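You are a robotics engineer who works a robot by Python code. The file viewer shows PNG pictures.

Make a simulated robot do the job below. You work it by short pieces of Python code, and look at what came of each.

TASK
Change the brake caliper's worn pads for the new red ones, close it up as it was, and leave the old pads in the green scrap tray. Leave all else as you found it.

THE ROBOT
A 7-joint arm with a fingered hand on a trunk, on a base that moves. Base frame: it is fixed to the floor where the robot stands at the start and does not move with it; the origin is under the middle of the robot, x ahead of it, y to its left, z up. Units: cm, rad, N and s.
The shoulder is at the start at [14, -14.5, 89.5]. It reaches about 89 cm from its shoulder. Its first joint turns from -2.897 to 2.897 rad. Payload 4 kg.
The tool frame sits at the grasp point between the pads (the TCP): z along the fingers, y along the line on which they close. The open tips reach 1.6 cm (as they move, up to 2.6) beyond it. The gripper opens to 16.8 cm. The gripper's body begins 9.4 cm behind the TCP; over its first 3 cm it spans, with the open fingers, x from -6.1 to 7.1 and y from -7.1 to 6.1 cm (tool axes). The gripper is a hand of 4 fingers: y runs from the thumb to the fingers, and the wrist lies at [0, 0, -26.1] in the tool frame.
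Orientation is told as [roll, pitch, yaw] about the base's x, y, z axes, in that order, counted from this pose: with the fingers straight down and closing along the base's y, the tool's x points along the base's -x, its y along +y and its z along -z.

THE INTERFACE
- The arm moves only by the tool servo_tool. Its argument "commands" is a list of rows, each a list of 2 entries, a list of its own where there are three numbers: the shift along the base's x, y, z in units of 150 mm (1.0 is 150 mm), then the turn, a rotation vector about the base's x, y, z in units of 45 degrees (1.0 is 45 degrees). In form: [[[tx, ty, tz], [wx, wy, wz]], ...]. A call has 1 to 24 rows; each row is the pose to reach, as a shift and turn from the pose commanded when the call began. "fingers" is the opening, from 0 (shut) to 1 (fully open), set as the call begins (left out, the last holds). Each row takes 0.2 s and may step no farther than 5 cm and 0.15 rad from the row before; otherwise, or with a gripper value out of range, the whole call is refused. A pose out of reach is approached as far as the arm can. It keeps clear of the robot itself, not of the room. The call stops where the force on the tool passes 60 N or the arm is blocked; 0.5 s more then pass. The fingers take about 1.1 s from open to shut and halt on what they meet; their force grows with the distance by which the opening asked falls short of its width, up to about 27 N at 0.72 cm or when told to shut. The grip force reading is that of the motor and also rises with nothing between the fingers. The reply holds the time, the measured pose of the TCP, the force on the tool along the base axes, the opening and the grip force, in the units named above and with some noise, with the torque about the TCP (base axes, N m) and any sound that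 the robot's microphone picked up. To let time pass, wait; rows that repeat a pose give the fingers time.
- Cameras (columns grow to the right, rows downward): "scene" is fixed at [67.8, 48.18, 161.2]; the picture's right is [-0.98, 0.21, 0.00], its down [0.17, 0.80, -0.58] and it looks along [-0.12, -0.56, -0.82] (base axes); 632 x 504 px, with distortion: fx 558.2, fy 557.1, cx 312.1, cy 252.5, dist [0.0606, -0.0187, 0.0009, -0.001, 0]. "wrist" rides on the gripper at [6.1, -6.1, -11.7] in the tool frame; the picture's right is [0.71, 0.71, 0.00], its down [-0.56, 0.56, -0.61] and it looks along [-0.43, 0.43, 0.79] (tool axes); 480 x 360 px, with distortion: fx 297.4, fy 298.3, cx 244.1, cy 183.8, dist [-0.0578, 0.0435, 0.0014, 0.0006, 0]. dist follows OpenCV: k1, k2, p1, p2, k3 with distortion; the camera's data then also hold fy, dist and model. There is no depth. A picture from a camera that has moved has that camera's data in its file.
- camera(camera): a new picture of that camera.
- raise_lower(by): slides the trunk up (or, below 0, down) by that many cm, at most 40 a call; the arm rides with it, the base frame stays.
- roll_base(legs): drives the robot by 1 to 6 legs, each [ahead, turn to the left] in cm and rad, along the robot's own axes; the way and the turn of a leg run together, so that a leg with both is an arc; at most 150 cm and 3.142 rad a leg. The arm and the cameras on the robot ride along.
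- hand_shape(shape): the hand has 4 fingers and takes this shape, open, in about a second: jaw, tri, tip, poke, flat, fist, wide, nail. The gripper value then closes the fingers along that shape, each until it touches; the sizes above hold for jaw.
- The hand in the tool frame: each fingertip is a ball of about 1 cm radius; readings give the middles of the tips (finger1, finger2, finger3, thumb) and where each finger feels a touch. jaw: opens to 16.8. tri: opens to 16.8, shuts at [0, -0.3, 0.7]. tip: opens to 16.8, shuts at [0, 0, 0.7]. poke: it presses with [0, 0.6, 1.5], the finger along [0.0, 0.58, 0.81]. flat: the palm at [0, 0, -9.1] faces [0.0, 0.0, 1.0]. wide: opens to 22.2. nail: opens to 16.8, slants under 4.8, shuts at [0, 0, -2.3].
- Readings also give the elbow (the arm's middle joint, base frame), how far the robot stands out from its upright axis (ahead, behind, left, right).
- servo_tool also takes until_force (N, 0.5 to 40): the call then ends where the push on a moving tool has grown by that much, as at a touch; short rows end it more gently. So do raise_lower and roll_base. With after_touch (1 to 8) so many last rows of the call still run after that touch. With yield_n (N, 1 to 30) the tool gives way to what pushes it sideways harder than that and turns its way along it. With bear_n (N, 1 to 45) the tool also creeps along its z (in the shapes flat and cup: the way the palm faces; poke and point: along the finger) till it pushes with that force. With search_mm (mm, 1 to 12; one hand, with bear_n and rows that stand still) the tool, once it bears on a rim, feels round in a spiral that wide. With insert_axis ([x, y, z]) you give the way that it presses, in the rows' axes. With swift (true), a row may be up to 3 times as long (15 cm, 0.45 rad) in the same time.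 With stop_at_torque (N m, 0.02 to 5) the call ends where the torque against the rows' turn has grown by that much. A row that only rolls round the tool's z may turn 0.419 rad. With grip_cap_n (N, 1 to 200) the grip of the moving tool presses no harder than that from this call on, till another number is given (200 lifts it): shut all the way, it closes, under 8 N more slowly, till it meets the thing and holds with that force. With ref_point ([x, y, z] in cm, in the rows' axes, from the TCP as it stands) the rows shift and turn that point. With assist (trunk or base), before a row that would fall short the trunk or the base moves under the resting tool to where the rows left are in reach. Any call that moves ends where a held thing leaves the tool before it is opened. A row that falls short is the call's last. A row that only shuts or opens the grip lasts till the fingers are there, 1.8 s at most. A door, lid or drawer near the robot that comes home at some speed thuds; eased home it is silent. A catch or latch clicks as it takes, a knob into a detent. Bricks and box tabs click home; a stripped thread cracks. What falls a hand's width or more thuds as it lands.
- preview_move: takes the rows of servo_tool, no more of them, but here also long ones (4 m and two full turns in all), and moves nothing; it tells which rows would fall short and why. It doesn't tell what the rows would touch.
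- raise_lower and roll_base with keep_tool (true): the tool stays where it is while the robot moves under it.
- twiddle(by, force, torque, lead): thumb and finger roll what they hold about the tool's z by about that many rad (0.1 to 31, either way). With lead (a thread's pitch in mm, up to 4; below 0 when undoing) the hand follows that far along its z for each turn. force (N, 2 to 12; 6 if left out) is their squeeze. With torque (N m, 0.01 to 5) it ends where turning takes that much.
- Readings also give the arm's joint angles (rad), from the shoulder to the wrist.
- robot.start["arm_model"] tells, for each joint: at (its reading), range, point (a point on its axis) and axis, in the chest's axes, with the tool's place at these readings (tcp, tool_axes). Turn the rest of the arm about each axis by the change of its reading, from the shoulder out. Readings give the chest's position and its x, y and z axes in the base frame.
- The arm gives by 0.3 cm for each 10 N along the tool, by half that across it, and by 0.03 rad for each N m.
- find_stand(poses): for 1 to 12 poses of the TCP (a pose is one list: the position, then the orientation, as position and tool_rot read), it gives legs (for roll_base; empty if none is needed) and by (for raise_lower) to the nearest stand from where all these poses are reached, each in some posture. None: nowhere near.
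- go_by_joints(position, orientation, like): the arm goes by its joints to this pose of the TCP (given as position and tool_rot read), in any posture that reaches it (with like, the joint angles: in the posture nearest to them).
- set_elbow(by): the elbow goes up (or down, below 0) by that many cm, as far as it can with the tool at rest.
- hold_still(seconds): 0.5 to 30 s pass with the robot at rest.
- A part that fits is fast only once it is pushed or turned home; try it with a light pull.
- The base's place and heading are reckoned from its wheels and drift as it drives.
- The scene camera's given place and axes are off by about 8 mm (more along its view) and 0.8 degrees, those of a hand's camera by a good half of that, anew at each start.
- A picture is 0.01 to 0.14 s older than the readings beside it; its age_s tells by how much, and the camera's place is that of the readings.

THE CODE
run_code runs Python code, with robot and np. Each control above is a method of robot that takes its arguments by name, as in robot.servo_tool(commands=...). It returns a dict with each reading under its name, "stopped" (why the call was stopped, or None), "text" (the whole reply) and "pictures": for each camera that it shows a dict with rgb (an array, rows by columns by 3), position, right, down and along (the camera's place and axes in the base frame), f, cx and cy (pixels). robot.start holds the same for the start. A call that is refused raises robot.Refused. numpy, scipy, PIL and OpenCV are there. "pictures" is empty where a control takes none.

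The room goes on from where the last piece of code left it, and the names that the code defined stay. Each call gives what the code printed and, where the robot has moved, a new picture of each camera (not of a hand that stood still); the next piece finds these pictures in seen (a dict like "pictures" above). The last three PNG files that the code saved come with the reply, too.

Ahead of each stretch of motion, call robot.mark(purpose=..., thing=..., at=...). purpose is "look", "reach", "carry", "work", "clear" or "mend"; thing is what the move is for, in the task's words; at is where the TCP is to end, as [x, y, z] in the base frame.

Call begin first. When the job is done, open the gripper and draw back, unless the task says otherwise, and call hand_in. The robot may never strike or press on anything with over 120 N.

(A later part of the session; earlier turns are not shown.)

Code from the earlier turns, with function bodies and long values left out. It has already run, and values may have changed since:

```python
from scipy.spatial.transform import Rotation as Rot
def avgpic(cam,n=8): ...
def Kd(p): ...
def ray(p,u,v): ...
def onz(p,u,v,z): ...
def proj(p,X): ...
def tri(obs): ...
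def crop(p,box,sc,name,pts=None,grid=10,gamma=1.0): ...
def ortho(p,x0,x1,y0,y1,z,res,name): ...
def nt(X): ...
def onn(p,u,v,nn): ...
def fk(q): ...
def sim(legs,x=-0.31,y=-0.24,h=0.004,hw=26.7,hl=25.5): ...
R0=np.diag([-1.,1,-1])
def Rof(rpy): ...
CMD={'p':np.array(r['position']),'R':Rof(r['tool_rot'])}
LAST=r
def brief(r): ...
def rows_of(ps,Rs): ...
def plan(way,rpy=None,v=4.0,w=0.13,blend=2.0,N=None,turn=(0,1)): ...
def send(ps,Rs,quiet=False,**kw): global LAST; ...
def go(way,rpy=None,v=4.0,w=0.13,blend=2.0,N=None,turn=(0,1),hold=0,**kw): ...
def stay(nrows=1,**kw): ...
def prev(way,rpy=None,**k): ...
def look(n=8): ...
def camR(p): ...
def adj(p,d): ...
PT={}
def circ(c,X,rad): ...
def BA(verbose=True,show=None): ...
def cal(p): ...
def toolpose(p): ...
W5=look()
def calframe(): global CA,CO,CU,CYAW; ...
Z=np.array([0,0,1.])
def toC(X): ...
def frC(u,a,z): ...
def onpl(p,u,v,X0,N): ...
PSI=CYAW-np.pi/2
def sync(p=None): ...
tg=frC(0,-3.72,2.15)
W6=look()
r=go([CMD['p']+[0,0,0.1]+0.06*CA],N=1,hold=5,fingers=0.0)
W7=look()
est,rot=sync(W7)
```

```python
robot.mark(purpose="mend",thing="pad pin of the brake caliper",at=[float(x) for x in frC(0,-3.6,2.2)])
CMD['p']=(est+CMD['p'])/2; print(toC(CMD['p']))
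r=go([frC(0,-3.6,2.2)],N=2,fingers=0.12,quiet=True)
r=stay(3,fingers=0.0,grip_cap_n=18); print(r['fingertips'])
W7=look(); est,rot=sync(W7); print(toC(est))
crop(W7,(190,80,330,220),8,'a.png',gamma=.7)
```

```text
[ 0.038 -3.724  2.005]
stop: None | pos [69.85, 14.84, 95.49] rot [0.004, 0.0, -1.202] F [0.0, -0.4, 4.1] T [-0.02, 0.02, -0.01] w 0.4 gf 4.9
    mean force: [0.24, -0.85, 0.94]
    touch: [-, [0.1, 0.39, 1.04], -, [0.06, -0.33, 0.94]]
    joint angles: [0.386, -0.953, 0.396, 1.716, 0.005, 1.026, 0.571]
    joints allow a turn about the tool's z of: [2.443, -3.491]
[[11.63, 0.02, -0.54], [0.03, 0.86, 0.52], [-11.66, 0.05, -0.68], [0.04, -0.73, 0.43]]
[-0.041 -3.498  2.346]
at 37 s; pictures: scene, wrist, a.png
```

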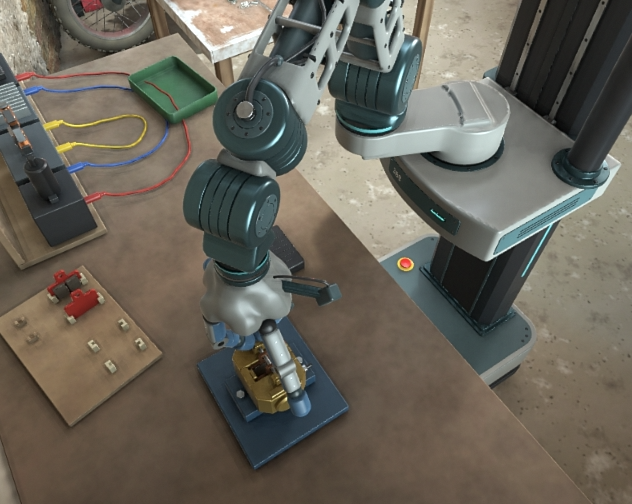

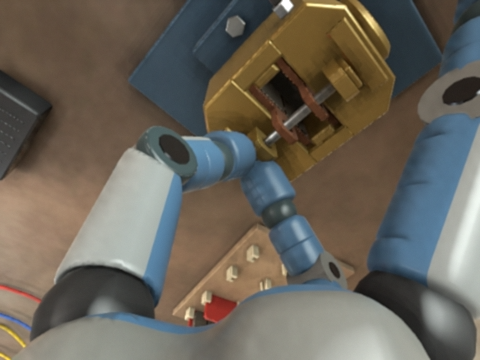

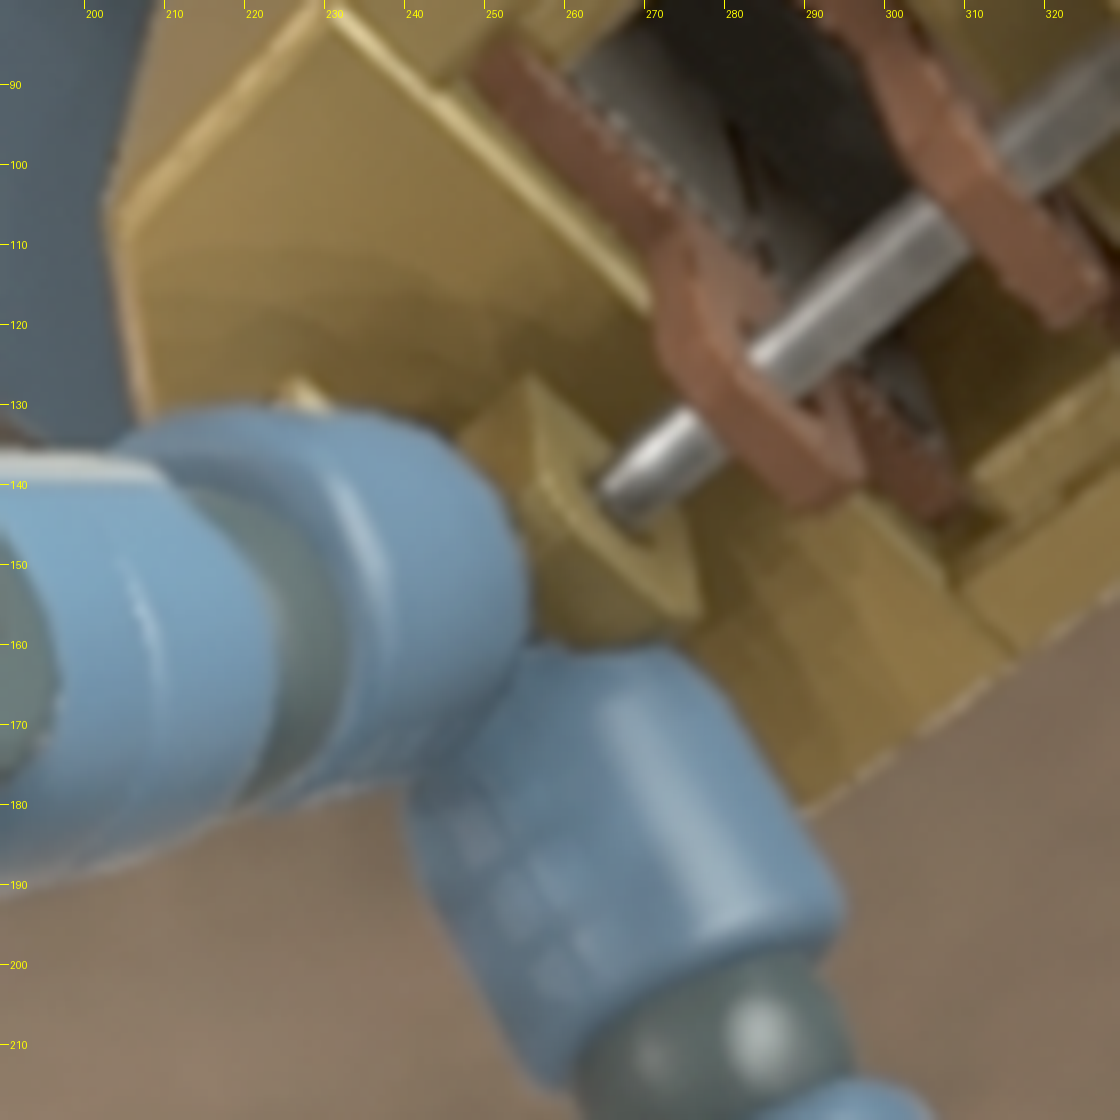

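```python
CMD['p']=(est+CMD['p'])/2
r=go([frC(0,-3.6,4.2)],N=2,fingers=0.15,quiet=True)
r=robot.hand_shape(shape='nail'); LAST=r; print(r['fingertips'],r['grip_width'])
r=stay(1,fingers=0.115); print(r['fingertips'])
W8=look(); S8=avgpic('scene',6); est,rot=sync(W8); print(toC(est))
crop(W8,(120,60,380,300),4,'a.png',gamma=.7)
crop(S8,(190,290,330,430),7,'b.png',gamma=.7)
```

```text
[[12.44, -0.02, -1.32], [0.02, 9.11, 0.81], [-12.4, -0.01, -1.34], [-0.01, -9.22, 0.75]] 16.76
stop: None | pos [69.9, 15.0, 97.12] rot [0.003, -0.002, -1.202] F [-1.1, -0.8, -0.1] T [0.0, 0.01, -0.01] w 1.92 gf 0.0
    mean force: [-0.08, 0.05, 0.02]
    joint angles: [0.377, -0.939, 0.368, 1.688, 0.007, 1.082, 0.565]
    joints allow a turn about the tool's z of: [2.443, -3.491]
[[12.36, 0.05, -1.2], [0.02, 1.76, -2.47], [-12.33, 0.03, -1.14], [0.03, -1.81, -2.41]]
[ 0.048 -3.447  4.108]
at 42 s; pictures: scene, wrist, a.png, b.png
```

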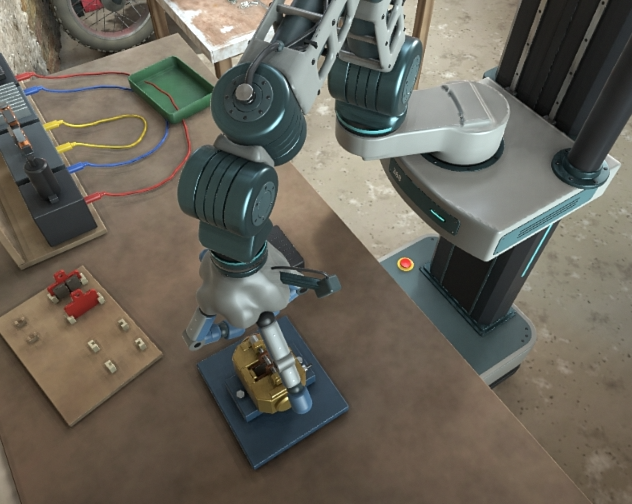

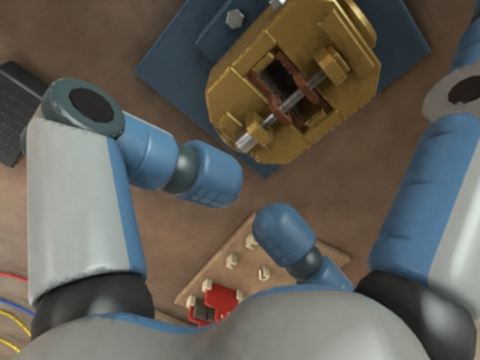

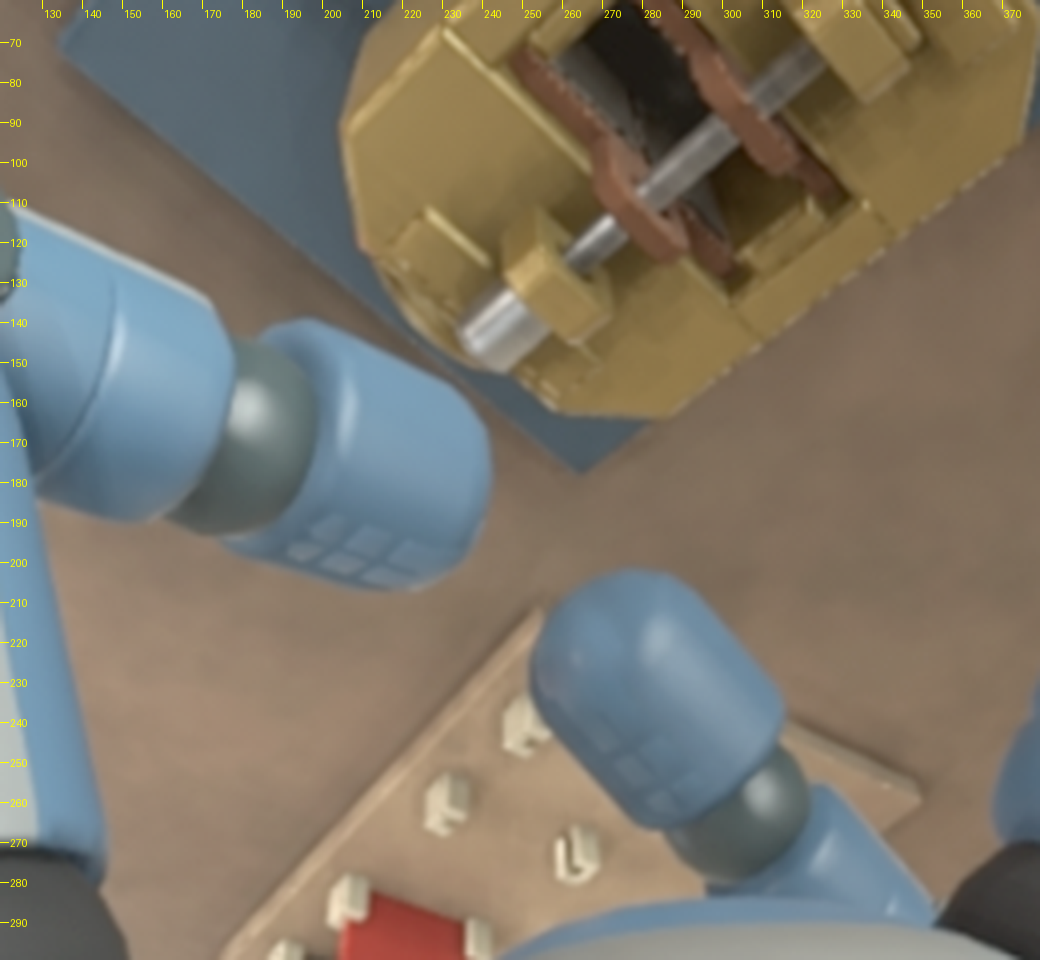

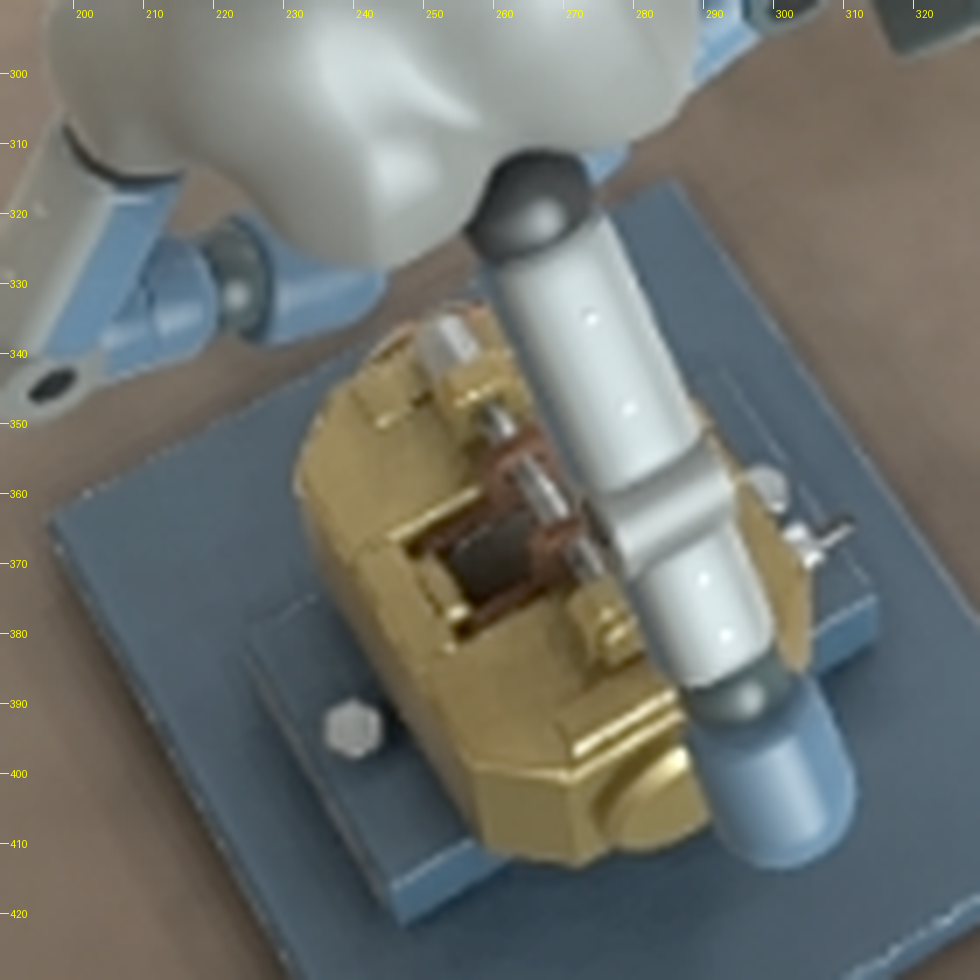

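```python
CMD['p']=(est+CMD['p'])/2
def Rtilt(beta,psi=None,ax=None): return Rot.from_rotvec((CU if ax is None else ax)*np.radians(beta))*Rof([0,0,PSI if psi is None else psi])
def tcp_of(P,R,zt=-2.45): return np.array(P)-R.as_matrix()@R0@np.array([0,0,zt])
def pinch_of(p,R,zt=-2.45): return np.array(p)+R.as_matrix()@R0@np.array([0,0,zt])
def T2W(x,p,R): return np.array(p)+R.as_matrix()@R0@np.array(x)
RP=Rtilt(22); tg=tcp_of(frC(0,-3.72,2.3),RP)
print(toC(tg),[toC(T2W(x,tg,RP)) for x in LAST['fingertips']])
robot.mark(purpose="reach",thing="pad pin of the brake caliper",at=[float(x) for x in tg-[0,0,1]])
prev([tg+[0,0,1.5],tg],RP,N=6,turn=(0,.75))
r=go([tg+[0,0,1.5],tg],RP,N=6,turn=(0,.75),hold=1,blend=1)
W9=look(); est,rot=sync(W9); print(toC(pinch_of(est,Rof(rot))))
crop(W9,(160,100,360,290),6,'a.png',gamma=.7,pts=proj(cal(W9),[frC(0,a,.85) for a in(-4,-3,-2,-1,0,1,2)]+[PT[k] for k in('bodA','bodC','bodD')]))
```

```text
[ 0.    -2.802  0.028] [array([0.05 , 8.208, 5.771]), array([ 1.76 , -3.709,  2.326]), array([  0.03 , -14.661,  -3.534]), array([-1.81 , -3.677,  2.274])]
6 every row is in reach
fingertips at the last pose, as now bent (base frame): [[65.6, 25.7, 98.8], [71.6, 15.3, 95.4], [73.9, 4.6, 89.5], [68.2, 14.0, 95.3]]
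stop: None | pos [69.56, 15.48, 93.18] rot [0.003, 0.385, -1.199] F [-0.2, 0.3, -0.6] T [0.0, -0.01, 0.01] w 1.99 gf 0.1
    joint angles: [0.559, -0.867, 0.433, 1.845, -0.476, 0.679, 0.653]
    joints allow a turn about the tool's z of: [2.443, -3.84]
[-0.075 -3.798  2.38 ]
at 44 s; pictures: scene, wrist, a.png
```

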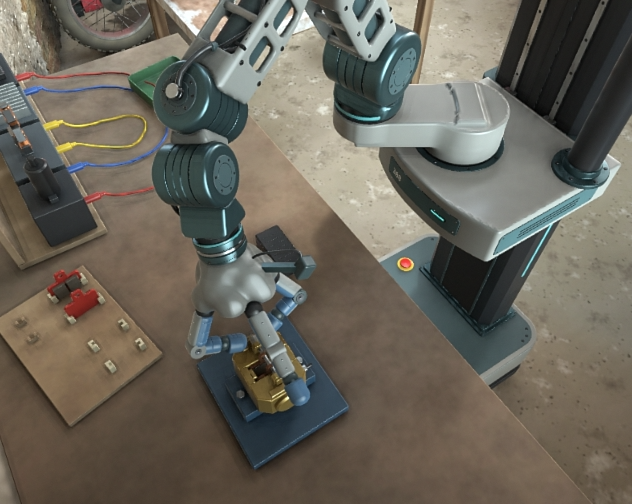

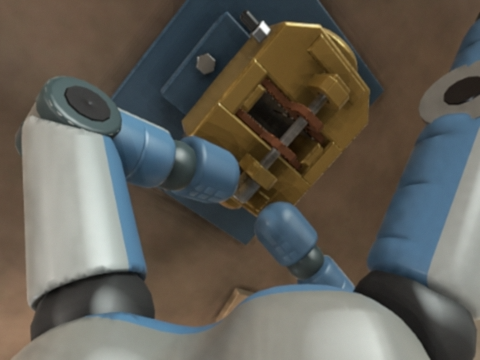

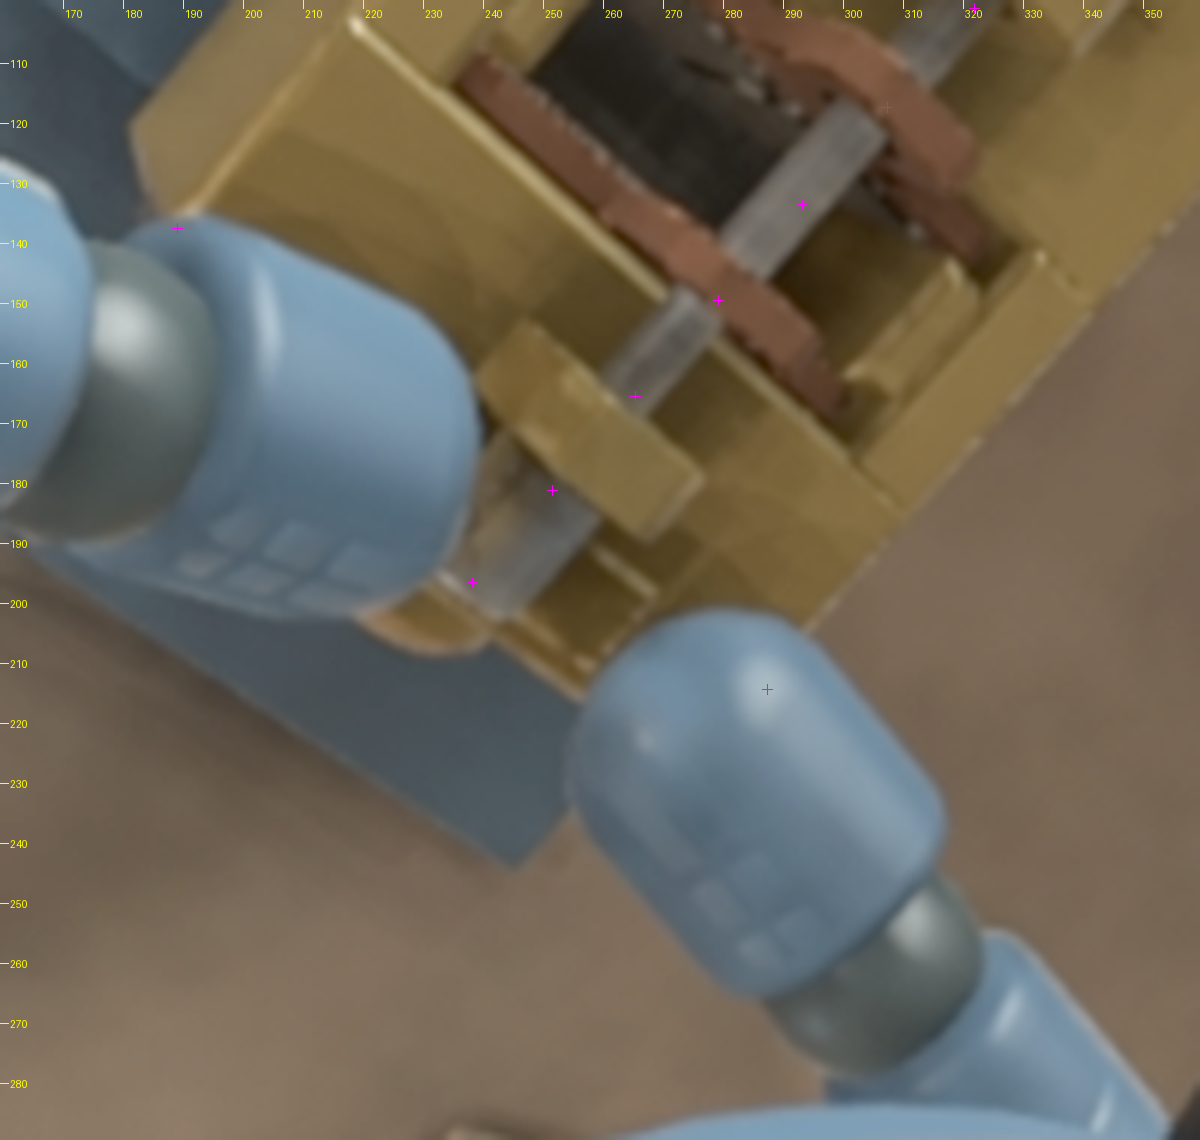

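```python
r=go([CMD['p']+[0,0,-1.5]+0.1*CA+0.03*CU],N=7,until_force=1.5); print(r['fingertips'])
est,rot=sync(); print(toC(pinch_of(est,Rof(rot))))
def touches(r,p=None,R=None):
    import re,ast
    for l in r['text'].split('\n'):
        if l.startswith('touch:'):
            L=ast.literal_eval(re.sub(r'-(?=[,\]])','None',l[6:].strip()))
            return [None if x is None else toC(T2W(x,est if p is None else p,Rof(rot) if R is None else R)).round(2) for x in L]
print(touches(r))
```

```text
stop: stopped in row 5: the force on the tool changed by as much as was asked; the commanded pose now lies on the row's line, as far along as the tool got | pos [69.47, 15.73, 92.36] rot [0.003, 0.385, -1.199] F [-0.4, -1.4, 1.4] T [-0.02, 0.0, 0.03] w 1.88 gf 0.1
    touch: [-, [-0.6, 1.33, -1.33], -, [-0.68, -1.37, -1.26]]
    joint angles: [0.555, -0.869, 0.449, 1.85, -0.466, 0.656, 0.642]
    joints allow a turn about the tool's z of: [2.443, -3.84]
    stopped in row 5: the force on the tool changed by as much as was asked; the commanded pose now lies on the row's line, as far along as the tool got
[[12.41, 0.0, -1.29], [0.01, 1.9, -2.28], [-12.35, 0.04, -1.32], [-0.01, -1.87, -2.29]]
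[-0.02  -3.507  1.598]
[None, array([ 1.31, -3.64,  0.34]), None, array([-1.39, -3.69,  0.24])]
at 45 s; pictures: scene, wrist
```

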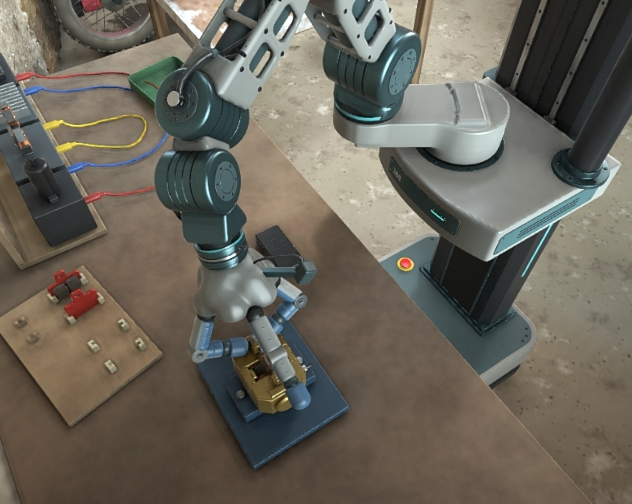

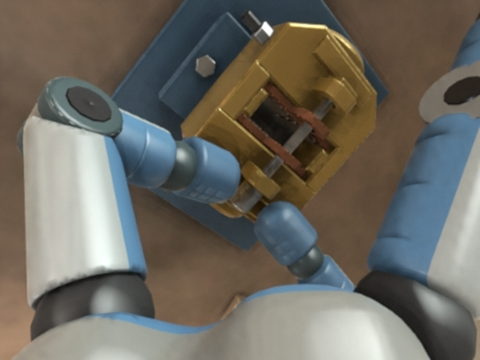

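```python
CMD['p']=(est+np.array(LAST['position']))/2
RP=Rtilt(13); tg=tcp_of(frC(0,-3.76,1.52),RP,-2.28)
r=go([tg],RP,N=2,quiet=True)
r=stay(3,fingers=0.0,grip_cap_n=12); print(r['fingertips'])
W10=look(); est,rot=sync(W10); print(toC(pinch_of(est,Rof(rot),-2.28)),touches(r))
crop(W10,(160,100,360,290),6,'a.png',gamma=.7)
```

```text
stop: None | pos [69.78, 14.91, 92.54] rot [-0.002, 0.225, -1.2] F [-1.3, -0.8, 2.3] T [-0.02, 0.0, 0.0] w 0.3 gf 11.1
    mean force: [-0.32, -0.14, 0.67]
    touch: [-, [0.03, 0.55, -1.65], -, [0.07, -0.47, -1.6]]
    joint angles: [0.487, -0.892, 0.424, 1.82, -0.293, 0.784, 0.634]
    joints allow a turn about the tool's z of: [2.443, -3.665]
[[11.24, 0.07, -0.31], [0.06, 1.11, -2.38], [-11.31, -0.02, -0.33], [-0.01, -1.09, -2.4]]
[-0.063 -3.949  1.571] [None, array([ 0.49, -3.78,  0.96]), None, array([-0.53, -3.73,  0.92])]
at 48 s; pictures: scene, wrist, a.png
```

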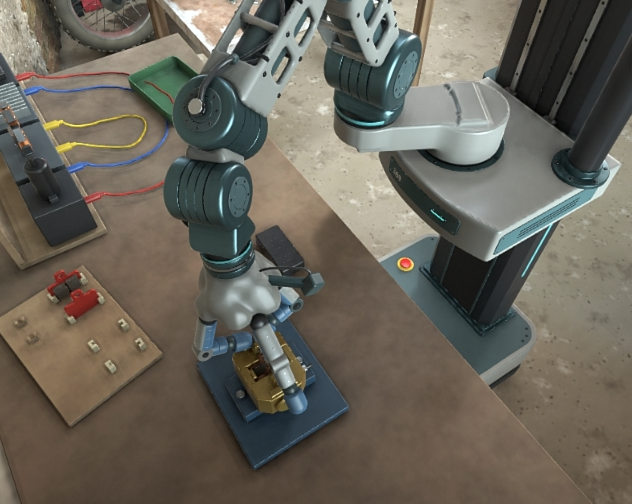

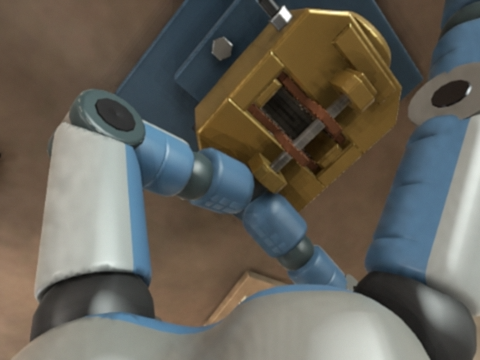

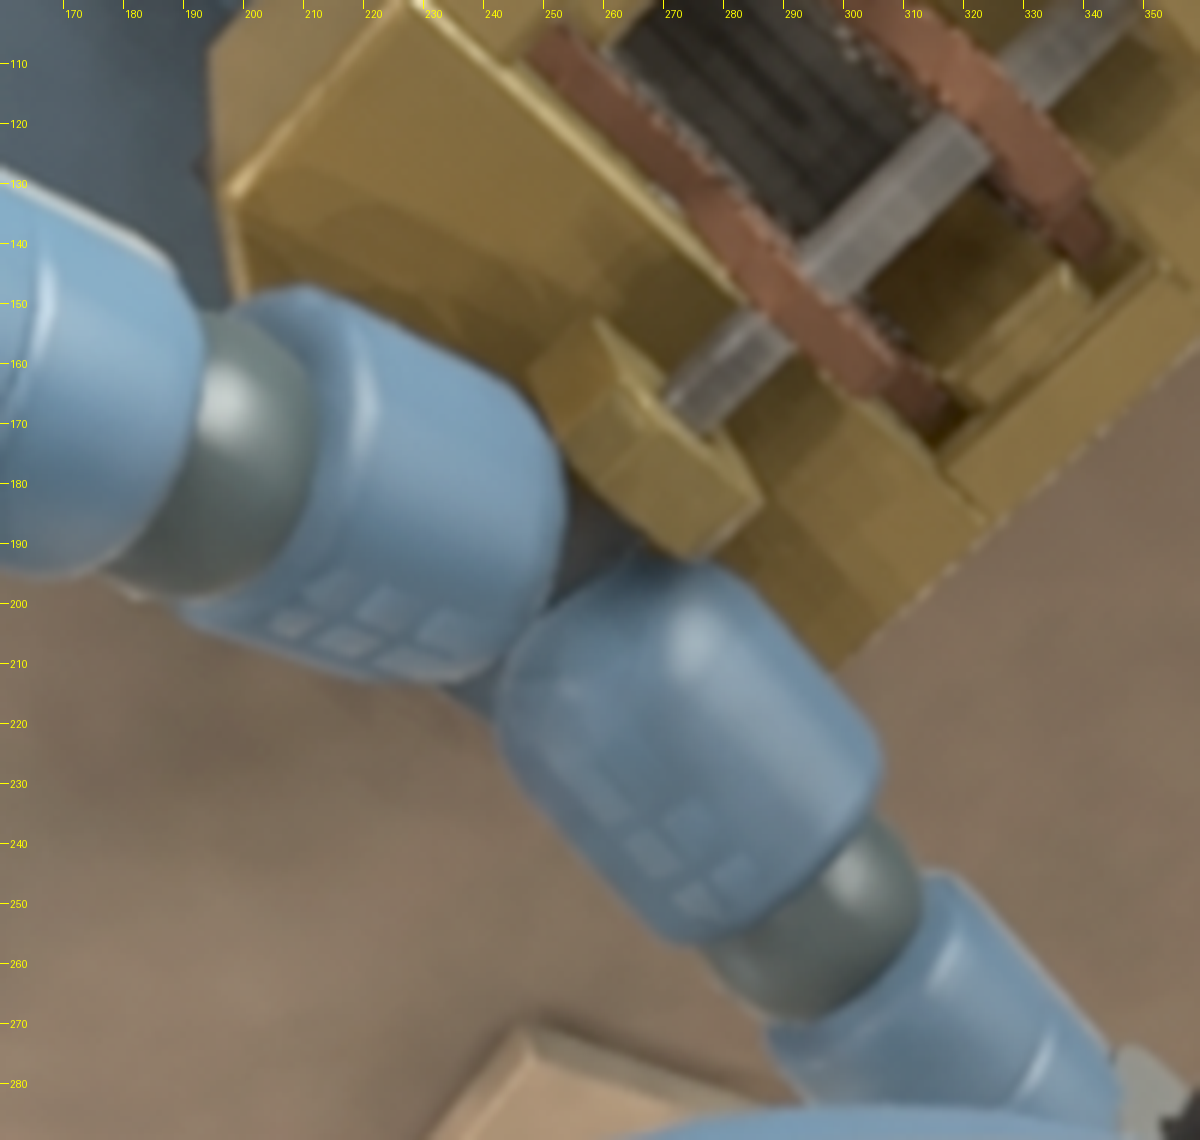

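```python
PIN0=(est.copy(),rot.copy(),CMD['p'].copy(),CMD['R'])
robot.mark(purpose="work",thing="pad pin of the brake caliper",at=[float(x) for x in CMD['p']-4.4*CA])
r=go([CMD['p']-1.1*CA],N=6,until_force=14); print(r['fingertips'])
W11=look(); est,rot=sync(W11); print(toC(pinch_of(est,Rof(rot),-2.28)),touches(r))
crop(W11,(200,40,420,240),5,'a.png',gamma=.7)
```

```text
stop: None | pos [70.26, 13.94, 92.48] rot [-0.002, 0.225, -1.2] F [-1.6, 0.1, 0.3] T [0.01, -0.03, 0.04] w 0.27 gf 12.0
    touch: [-, [-0.03, 0.53, -1.58], -, [0.12, -0.46, -1.55]]
    joint angles: [0.504, -0.887, 0.419, 1.831, -0.297, 0.784, 0.613]
    joints allow a turn about the tool's z of: [2.443, -3.665]
[[9.66, 0.05, 0.52], [0.06, 1.11, -2.38], [-9.96, -0.09, 0.46], [0.04, -1.09, -2.39]]
[ 0.007 -5.023  1.571] [None, array([ 0.53, -4.9 ,  0.88]), None, array([-0.46, -4.74,  0.89])]
at 50 s; pictures: scene, wrist, a.png
```

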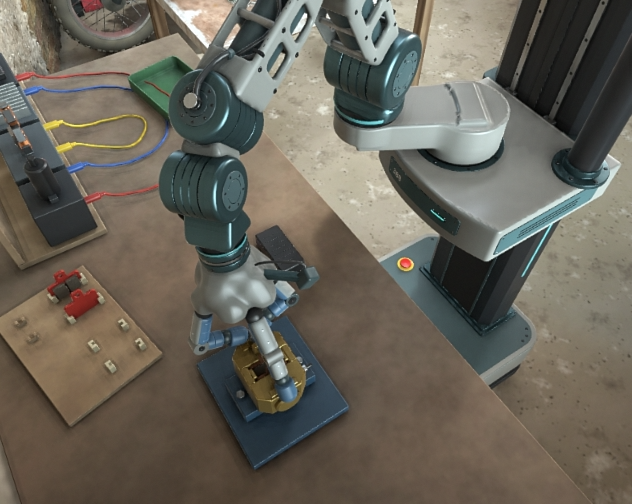

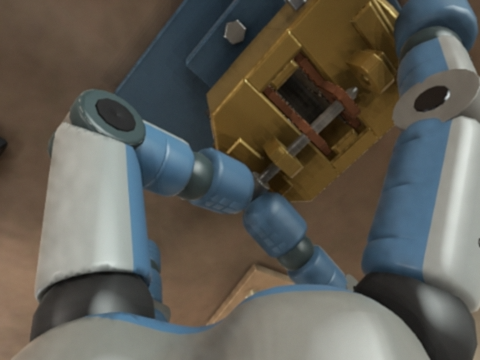

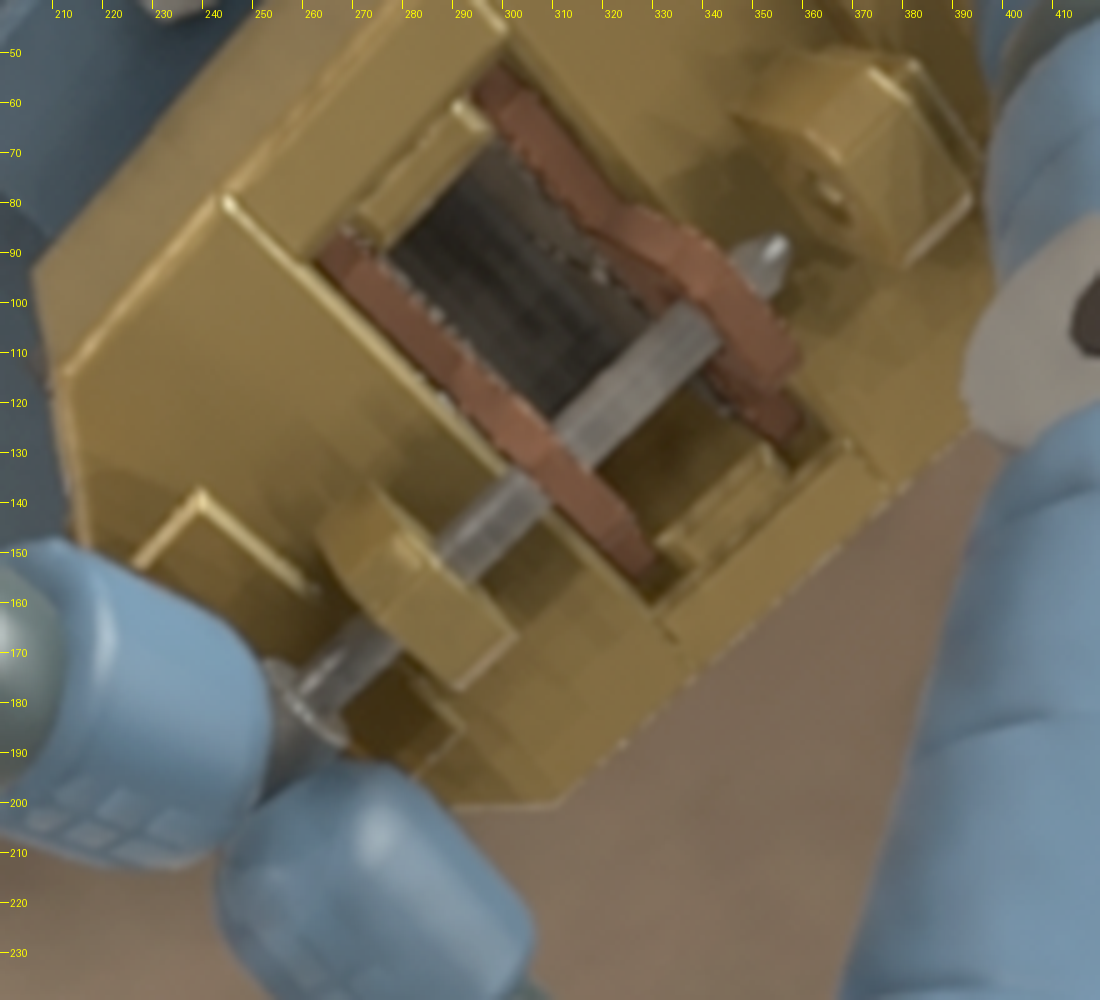

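```python
def pivot_path(c_tool,c_targets,Rs):
    return [np.array(c)-R.as_matrix()@R0@np.array(c_tool) for c,R in zip(c_targets,Rs)],list(Rs)
ct=np.array([0,0,-1.58]); c0=T2W(ct,CMD['p'],CMD['R']); print(toC(c0))
bs=[16,20,24,26]; ds=[0,0.05,0.15,0.4]
ps,Rs=pivot_path(ct,[c0-d*CA for d in ds],[Rtilt(b) for b in bs])
print([toC(T2W([9.7,0,.5],p,R)) for p,R in zip(ps,Rs)])
r=send(ps,Rs); print(r['fingertips'])
W12=look(); est,rot=sync(W12); print(toC(pinch_of(est,Rof(rot),-1.58)),touches(r))
crop(W12,(200,40,420,240),5,'a.png',gamma=.7)
```

```text
[ 0.    -4.703  0.838]
[array([0.   , 5.195, 1.512]), array([-0.   ,  5.074,  2.201]), array([0.   , 4.855, 2.883]), array([-0.   ,  4.528,  3.221])]
stop: None | pos [70.19, 13.82, 92.45] rot [-0.001, 0.453, -1.201] F [-0.9, -0.3, -0.4] T [-0.02, -0.02, 0.02] w 0.27 gf 11.6
    touch: [-, [-0.05, 0.55, -1.53], -, [0.07, -0.45, -1.52]]
    joint angles: [0.604, -0.827, 0.456, 1.874, -0.55, 0.623, 0.6]
    joints allow a turn about the tool's z of: [2.618, -3.84]
[[9.66, 0.05, 0.52], [0.07, 1.14, -2.31], [-9.96, -0.09, 0.46], [0.04, -1.09, -2.39]]
[-0.015 -5.243  0.796] [None, array([ 0.53, -5.27,  0.73]), None, array([-0.47, -5.15,  0.77])]
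at 51 s; pictures: scene, wrist, a.png
```

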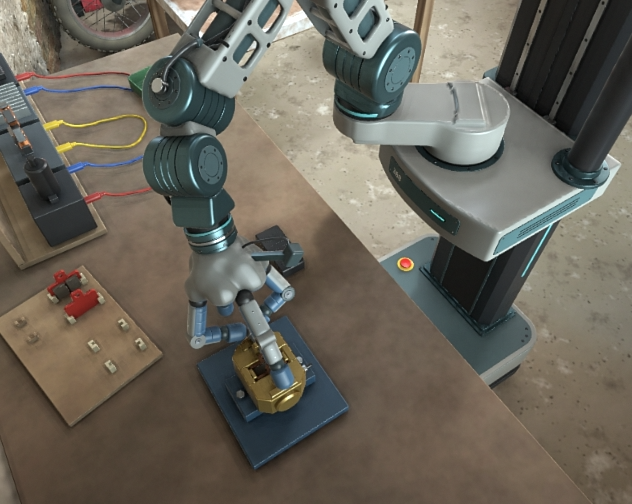

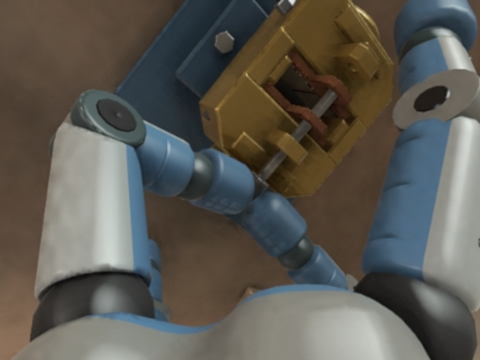

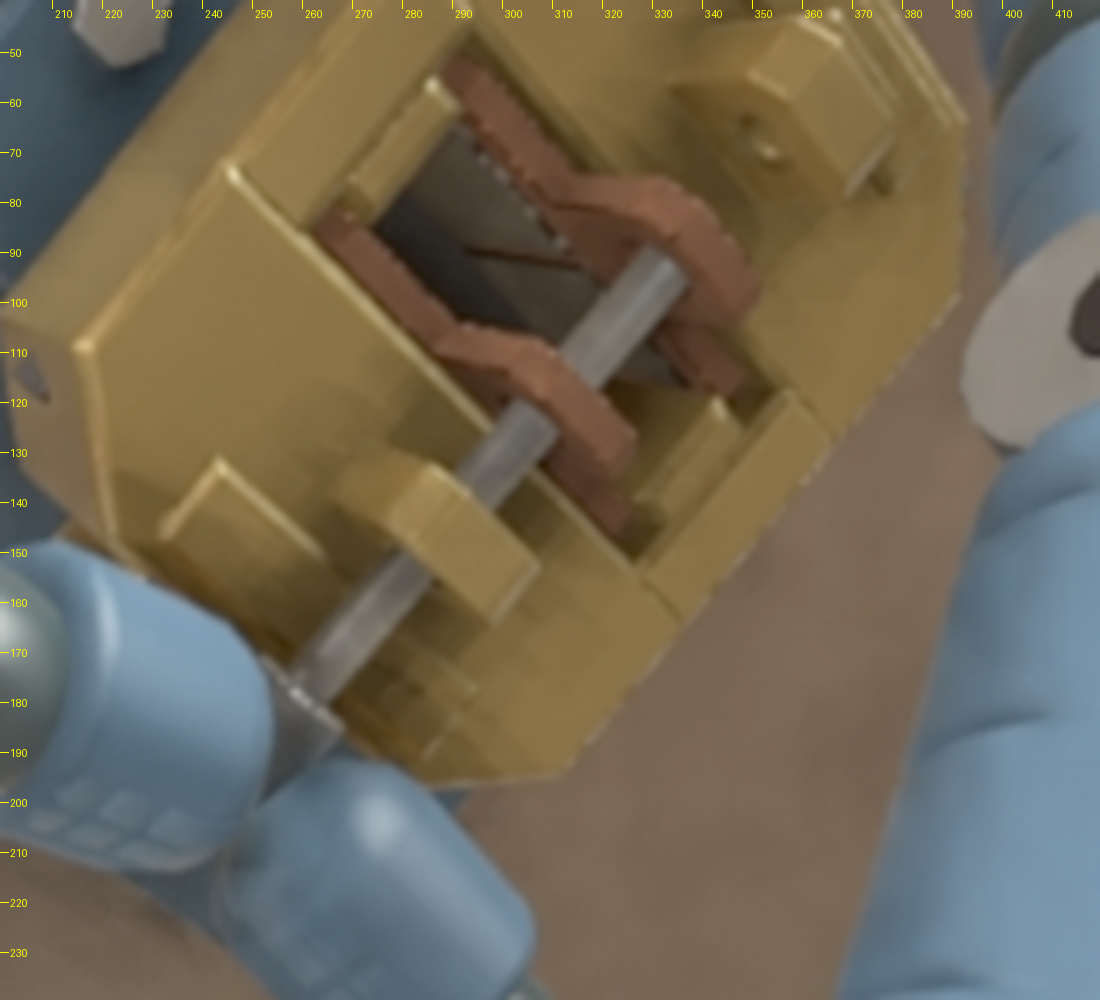

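```python
def onC(p,u,v,axis,val):
    N=[CU,CA,Z][axis]; return toC(onpl(cal(p),u,v,CO+N*val,N))
print('W11 tip',onC(W11,355.5,87.5,2,.85),'taper start',onC(W11,349,94,2,.85),'head face',onC(W11,260,180,2,1.3),'far hole',onC(W11,365.5,77.5,2,.85))
print('W12 head face',onC(W12,261,179.5,2,1.3),'far hole',onC(W12,351,67.5,2,.85),onC(W12,351,67.5,0,0))
print('boss1 top W12',[onC(W12,*q,2,1.5) for q in[(286,133),(307,152.5),(298.5,164),(277.5,144)]])
print('ear1 W11',[onC(W11,*q,2,1.5) for q in[(303,123),(307,120)]])
W12b=cal(W12)
crop(W12,(250,40,380,170),8,'a.png',gamma=.6,pts=proj(W12b,[frC(0,a,.85) for a in(-2.85,-2.2,-1.15,-.8,.8,1.15,2.2)]))
```

```text
W11 tip [-0.088  1.609  0.85 ] taper start [-0.083  1.256  0.85 ] head face [-0.356 -3.855  1.3  ] far hole [-0.097  2.143  0.85 ]
W12 head face [-0.173 -4.264  1.3  ] far hole [-0.037  2.227  0.85 ] [0.    2.264 0.779]
boss1 top W12 [array([-0.774, -2.067,  1.5  ]), array([ 0.639, -2.035,  1.5  ]), array([ 0.681, -2.666,  1.5  ]), array([-0.754, -2.653,  1.5  ])]
ear1 W11 [array([-0.946, -0.895,  1.5  ]), array([-0.916, -0.704,  1.5  ])]
at 51 s; pictures: a.png
```

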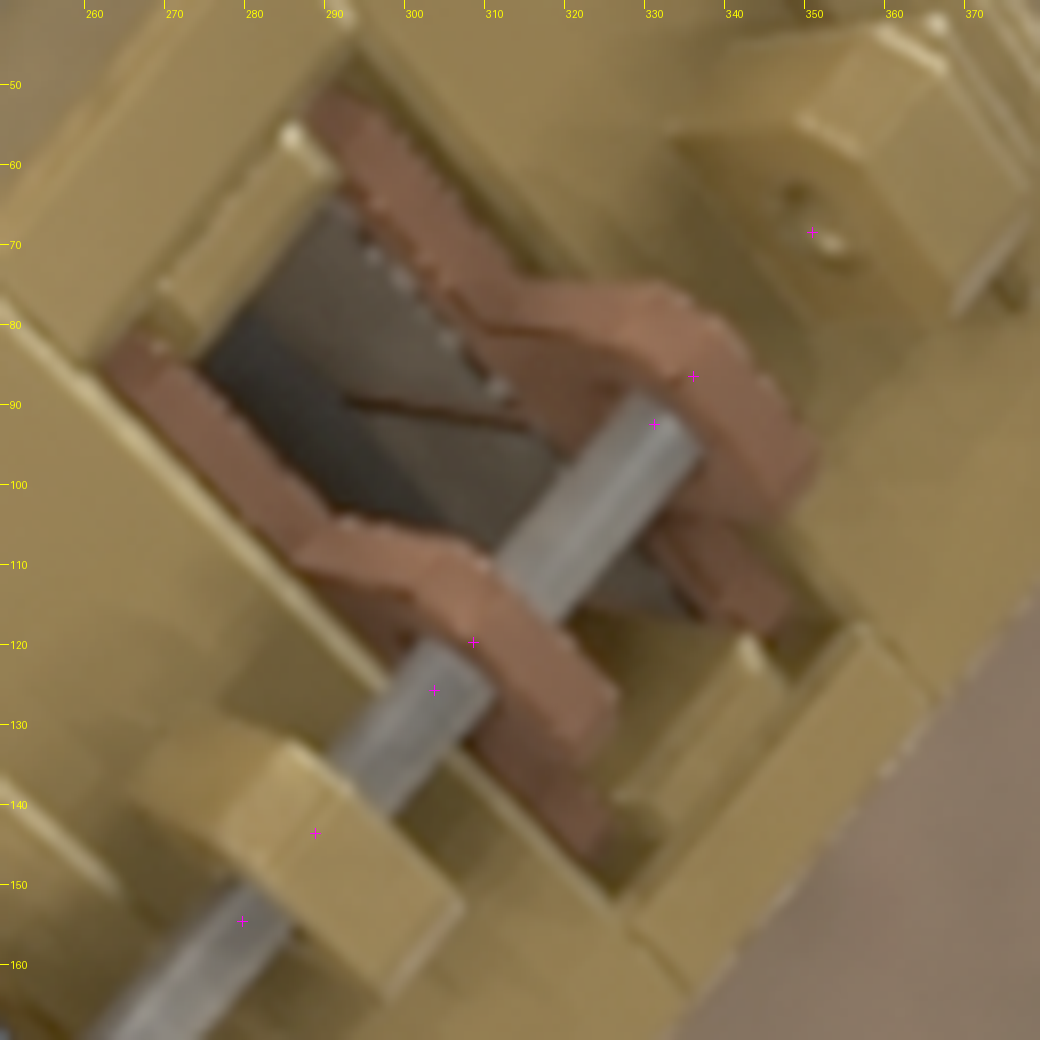

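```python
r=go([CMD['p']-2.55*CA],N=6,until_force=8); print(r['fingertips'])
W13=look(); est,rot=sync(W13); print(toC(pinch_of(est,Rof(rot),-1.58)),touches(r))
crop(W13,(240,40,410,210),6,'a.png',gamma=.6,pts=proj(cal(W13),[frC(0,a,.85) for a in(-6,-4,-2.85,-2.2,-1.15,-.8,.8,1.15,2.2)]))
```

```text
stop: None | pos [71.17, 11.56, 92.43] rot [-0.001, 0.453, -1.201] F [-0.1, 0.3, -0.9] T [0.01, -0.01, 0.0] w 0.25 gf 12.1
    touch: [-, [0.03, 0.47, -1.68], -, [0.11, -0.47, -1.54]]
    joint angles: [0.644, -0.808, 0.452, 1.887, -0.565, 0.637, 0.552]
    joints allow a turn about the tool's z of: [2.618, -4.538]
[[9.66, 0.05, 0.52], [0.07, 1.14, -2.31], [-9.96, -0.09, 0.46], [0.04, -1.09, -2.39]]
[ 0.011 -7.786  0.733] [None, array([ 0.48, -7.8 ,  0.84]), None, array([-0.46, -7.67,  0.75])]
at 53 s; pictures: scene, wrist, a.png
```

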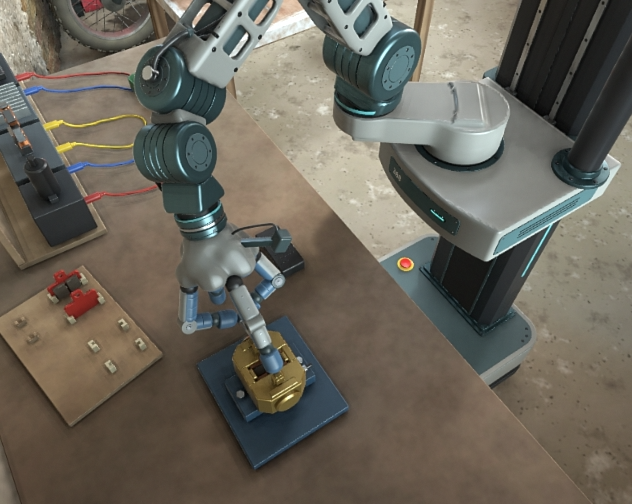

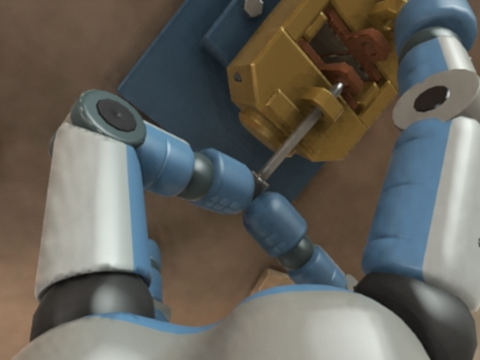

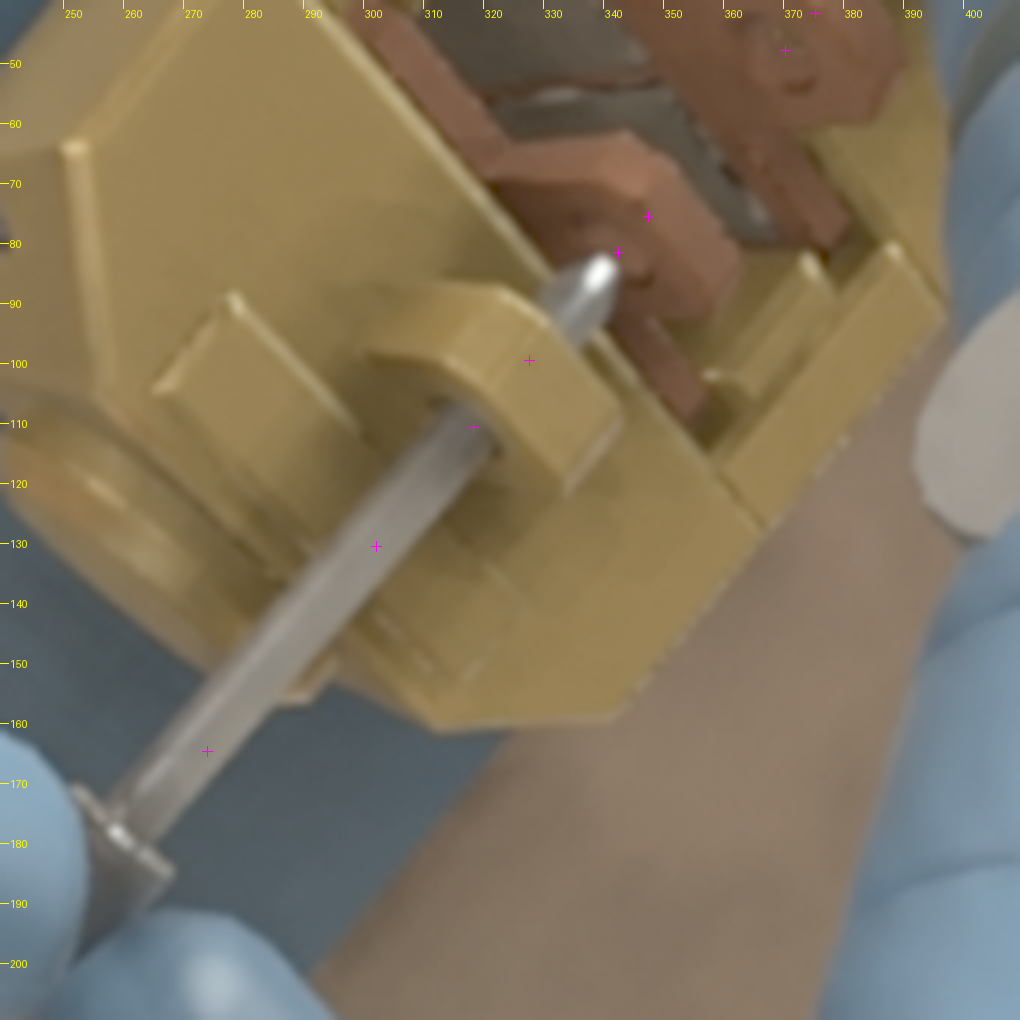

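```python
print('tip',onC(W13,341,81.5,2,.85),onC(W13,341,81.5,0,0),'head face',onC(W13,259.5,178,0,0))
print('holes',onC(W13,341.5,80.5,2,.85),onC(W13,370.5,49.5,2,.85),onC(W13,317,110.5,2,.85))
print('near ear back face',[onC(W13,*q,1,-1.08) for q in[(322.5,69.5),(338,70.5),(344,73.5),(358.5,90),(356.5,92.5),(348,92),(354.5,109),(333.5,74),(348,87)]])
print('far ear inner face',[onC(W12,*q,1,0.82) for q in[(309.5,80.5),(326,82),(333,85),(347,103),(345,104.5),(333.5,104),(342,118.5),(287.5,54)]])
print('near ear W12',[onC(W12,*q,1,-1.08) for q in[(286,109),(299,113),(305,117),(321,134),(310.5,130.5),(323.5,147),(262,86)]])
print('boss hole',onC(W13,311,105.5,1,-2.72),onC(W13,323,116,1,-2.72))
```

```text
tip [-0.063 -1.206  0.85 ] [ 0.    -1.149  0.729] head face [ 0.    -6.883  0.575]
holes [-0.076 -1.159  0.85 ] [0.058 0.761 0.85 ] [-0.067 -2.891  0.85 ]
near ear back face [array([-0.717, -1.08 , -0.114]), array([-0.608, -1.08 ,  1.015]), array([-0.419, -1.08 ,  1.271]), array([ 0.604, -1.08 ,  1.381]), array([ 0.781, -1.08 ,  1.092]), array([ 0.783, -1.08 ,  0.465]), array([ 2.076, -1.08 , -0.163]), array([-0.407, -1.08 ,  0.471]), array([ 0.433, -1.08 ,  0.781])]
far ear inner face [array([-0.744,  0.82 , -0.231]), array([-0.657,  0.82 ,  1.096]), array([-0.479,  0.82 ,  1.449]), array([0.671, 0.82 , 1.381]), array([0.801, 0.82 , 1.114]), array([0.878, 0.82 , 0.121]), array([ 2.034,  0.82 , -0.275]), array([-2.432,  0.82 , -0.125])]
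near ear W12 [array([-1.004, -1.08 ,  0.383]), array([-0.898, -1.08 ,  1.494]), array([-0.682, -1.08 ,  1.738]), array([ 0.447, -1.08 ,  1.731]), array([ 0.419, -1.08 ,  0.861]), array([ 1.791, -1.08 ,  0.471]), array([-2.501, -1.08 ,  0.195])]
boss hole [-0.126 -2.72   0.172] [ 0.583 -2.72   0.434]
at 53 s; pictures: none, as the robot has not moved
```

```python
PINLEVEL=(CMD['p']-0.15*CA,CMD['R'],est-0.15*CA)
p=CMD['p']-0.15*CA
r=go([p,p+[0,0,-0.95]+0.05*CA],N=7,blend=.1,until_force=1.5); print(r['fingertips'])
W14=look(); est,rot=sync(W14); print(toC(pinch_of(est,Rof(rot),-1.58)),touches(r))
crop(W14,(240,40,410,210),6,'a.png',gamma=.6,pts=proj(cal(W14),[frC(0,a,.85) for a in(-6,-4,-2.85,-2.2,-1.15,-.8,.8,1.15,2.2)]))
```

```text
stop: None | pos [71.13, 11.41, 91.48] rot [0.001, 0.457, -1.202] F [-0.5, 0.0, 1.0] T [0.08, 0.04, -0.05] w 0.21 gf 11.6
    touch: [[9.23, 0.02, 0.95], [-0.14, 0.54, -1.48], -, [0.03, -0.5, -1.53]]
    joint angles: [0.646, -0.808, 0.469, 1.894, -0.559, 0.616, 0.536]
    joints allow a turn about the tool's z of: [2.618, -3.665]
[[9.78, 0.0, 0.53], [-0.01, 0.93, -2.29], [-9.65, 0.03, 0.47], [0.02, -1.01, -2.31]]
[-0.016 -7.973 -0.145] [array([0.02, 1.43, 1.65]), array([ 0.52, -8.06, -0.3 ]), None, array([-0.52, -7.92, -0.18])]
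at 54 s; pictures: scene, wrist, a.png
```

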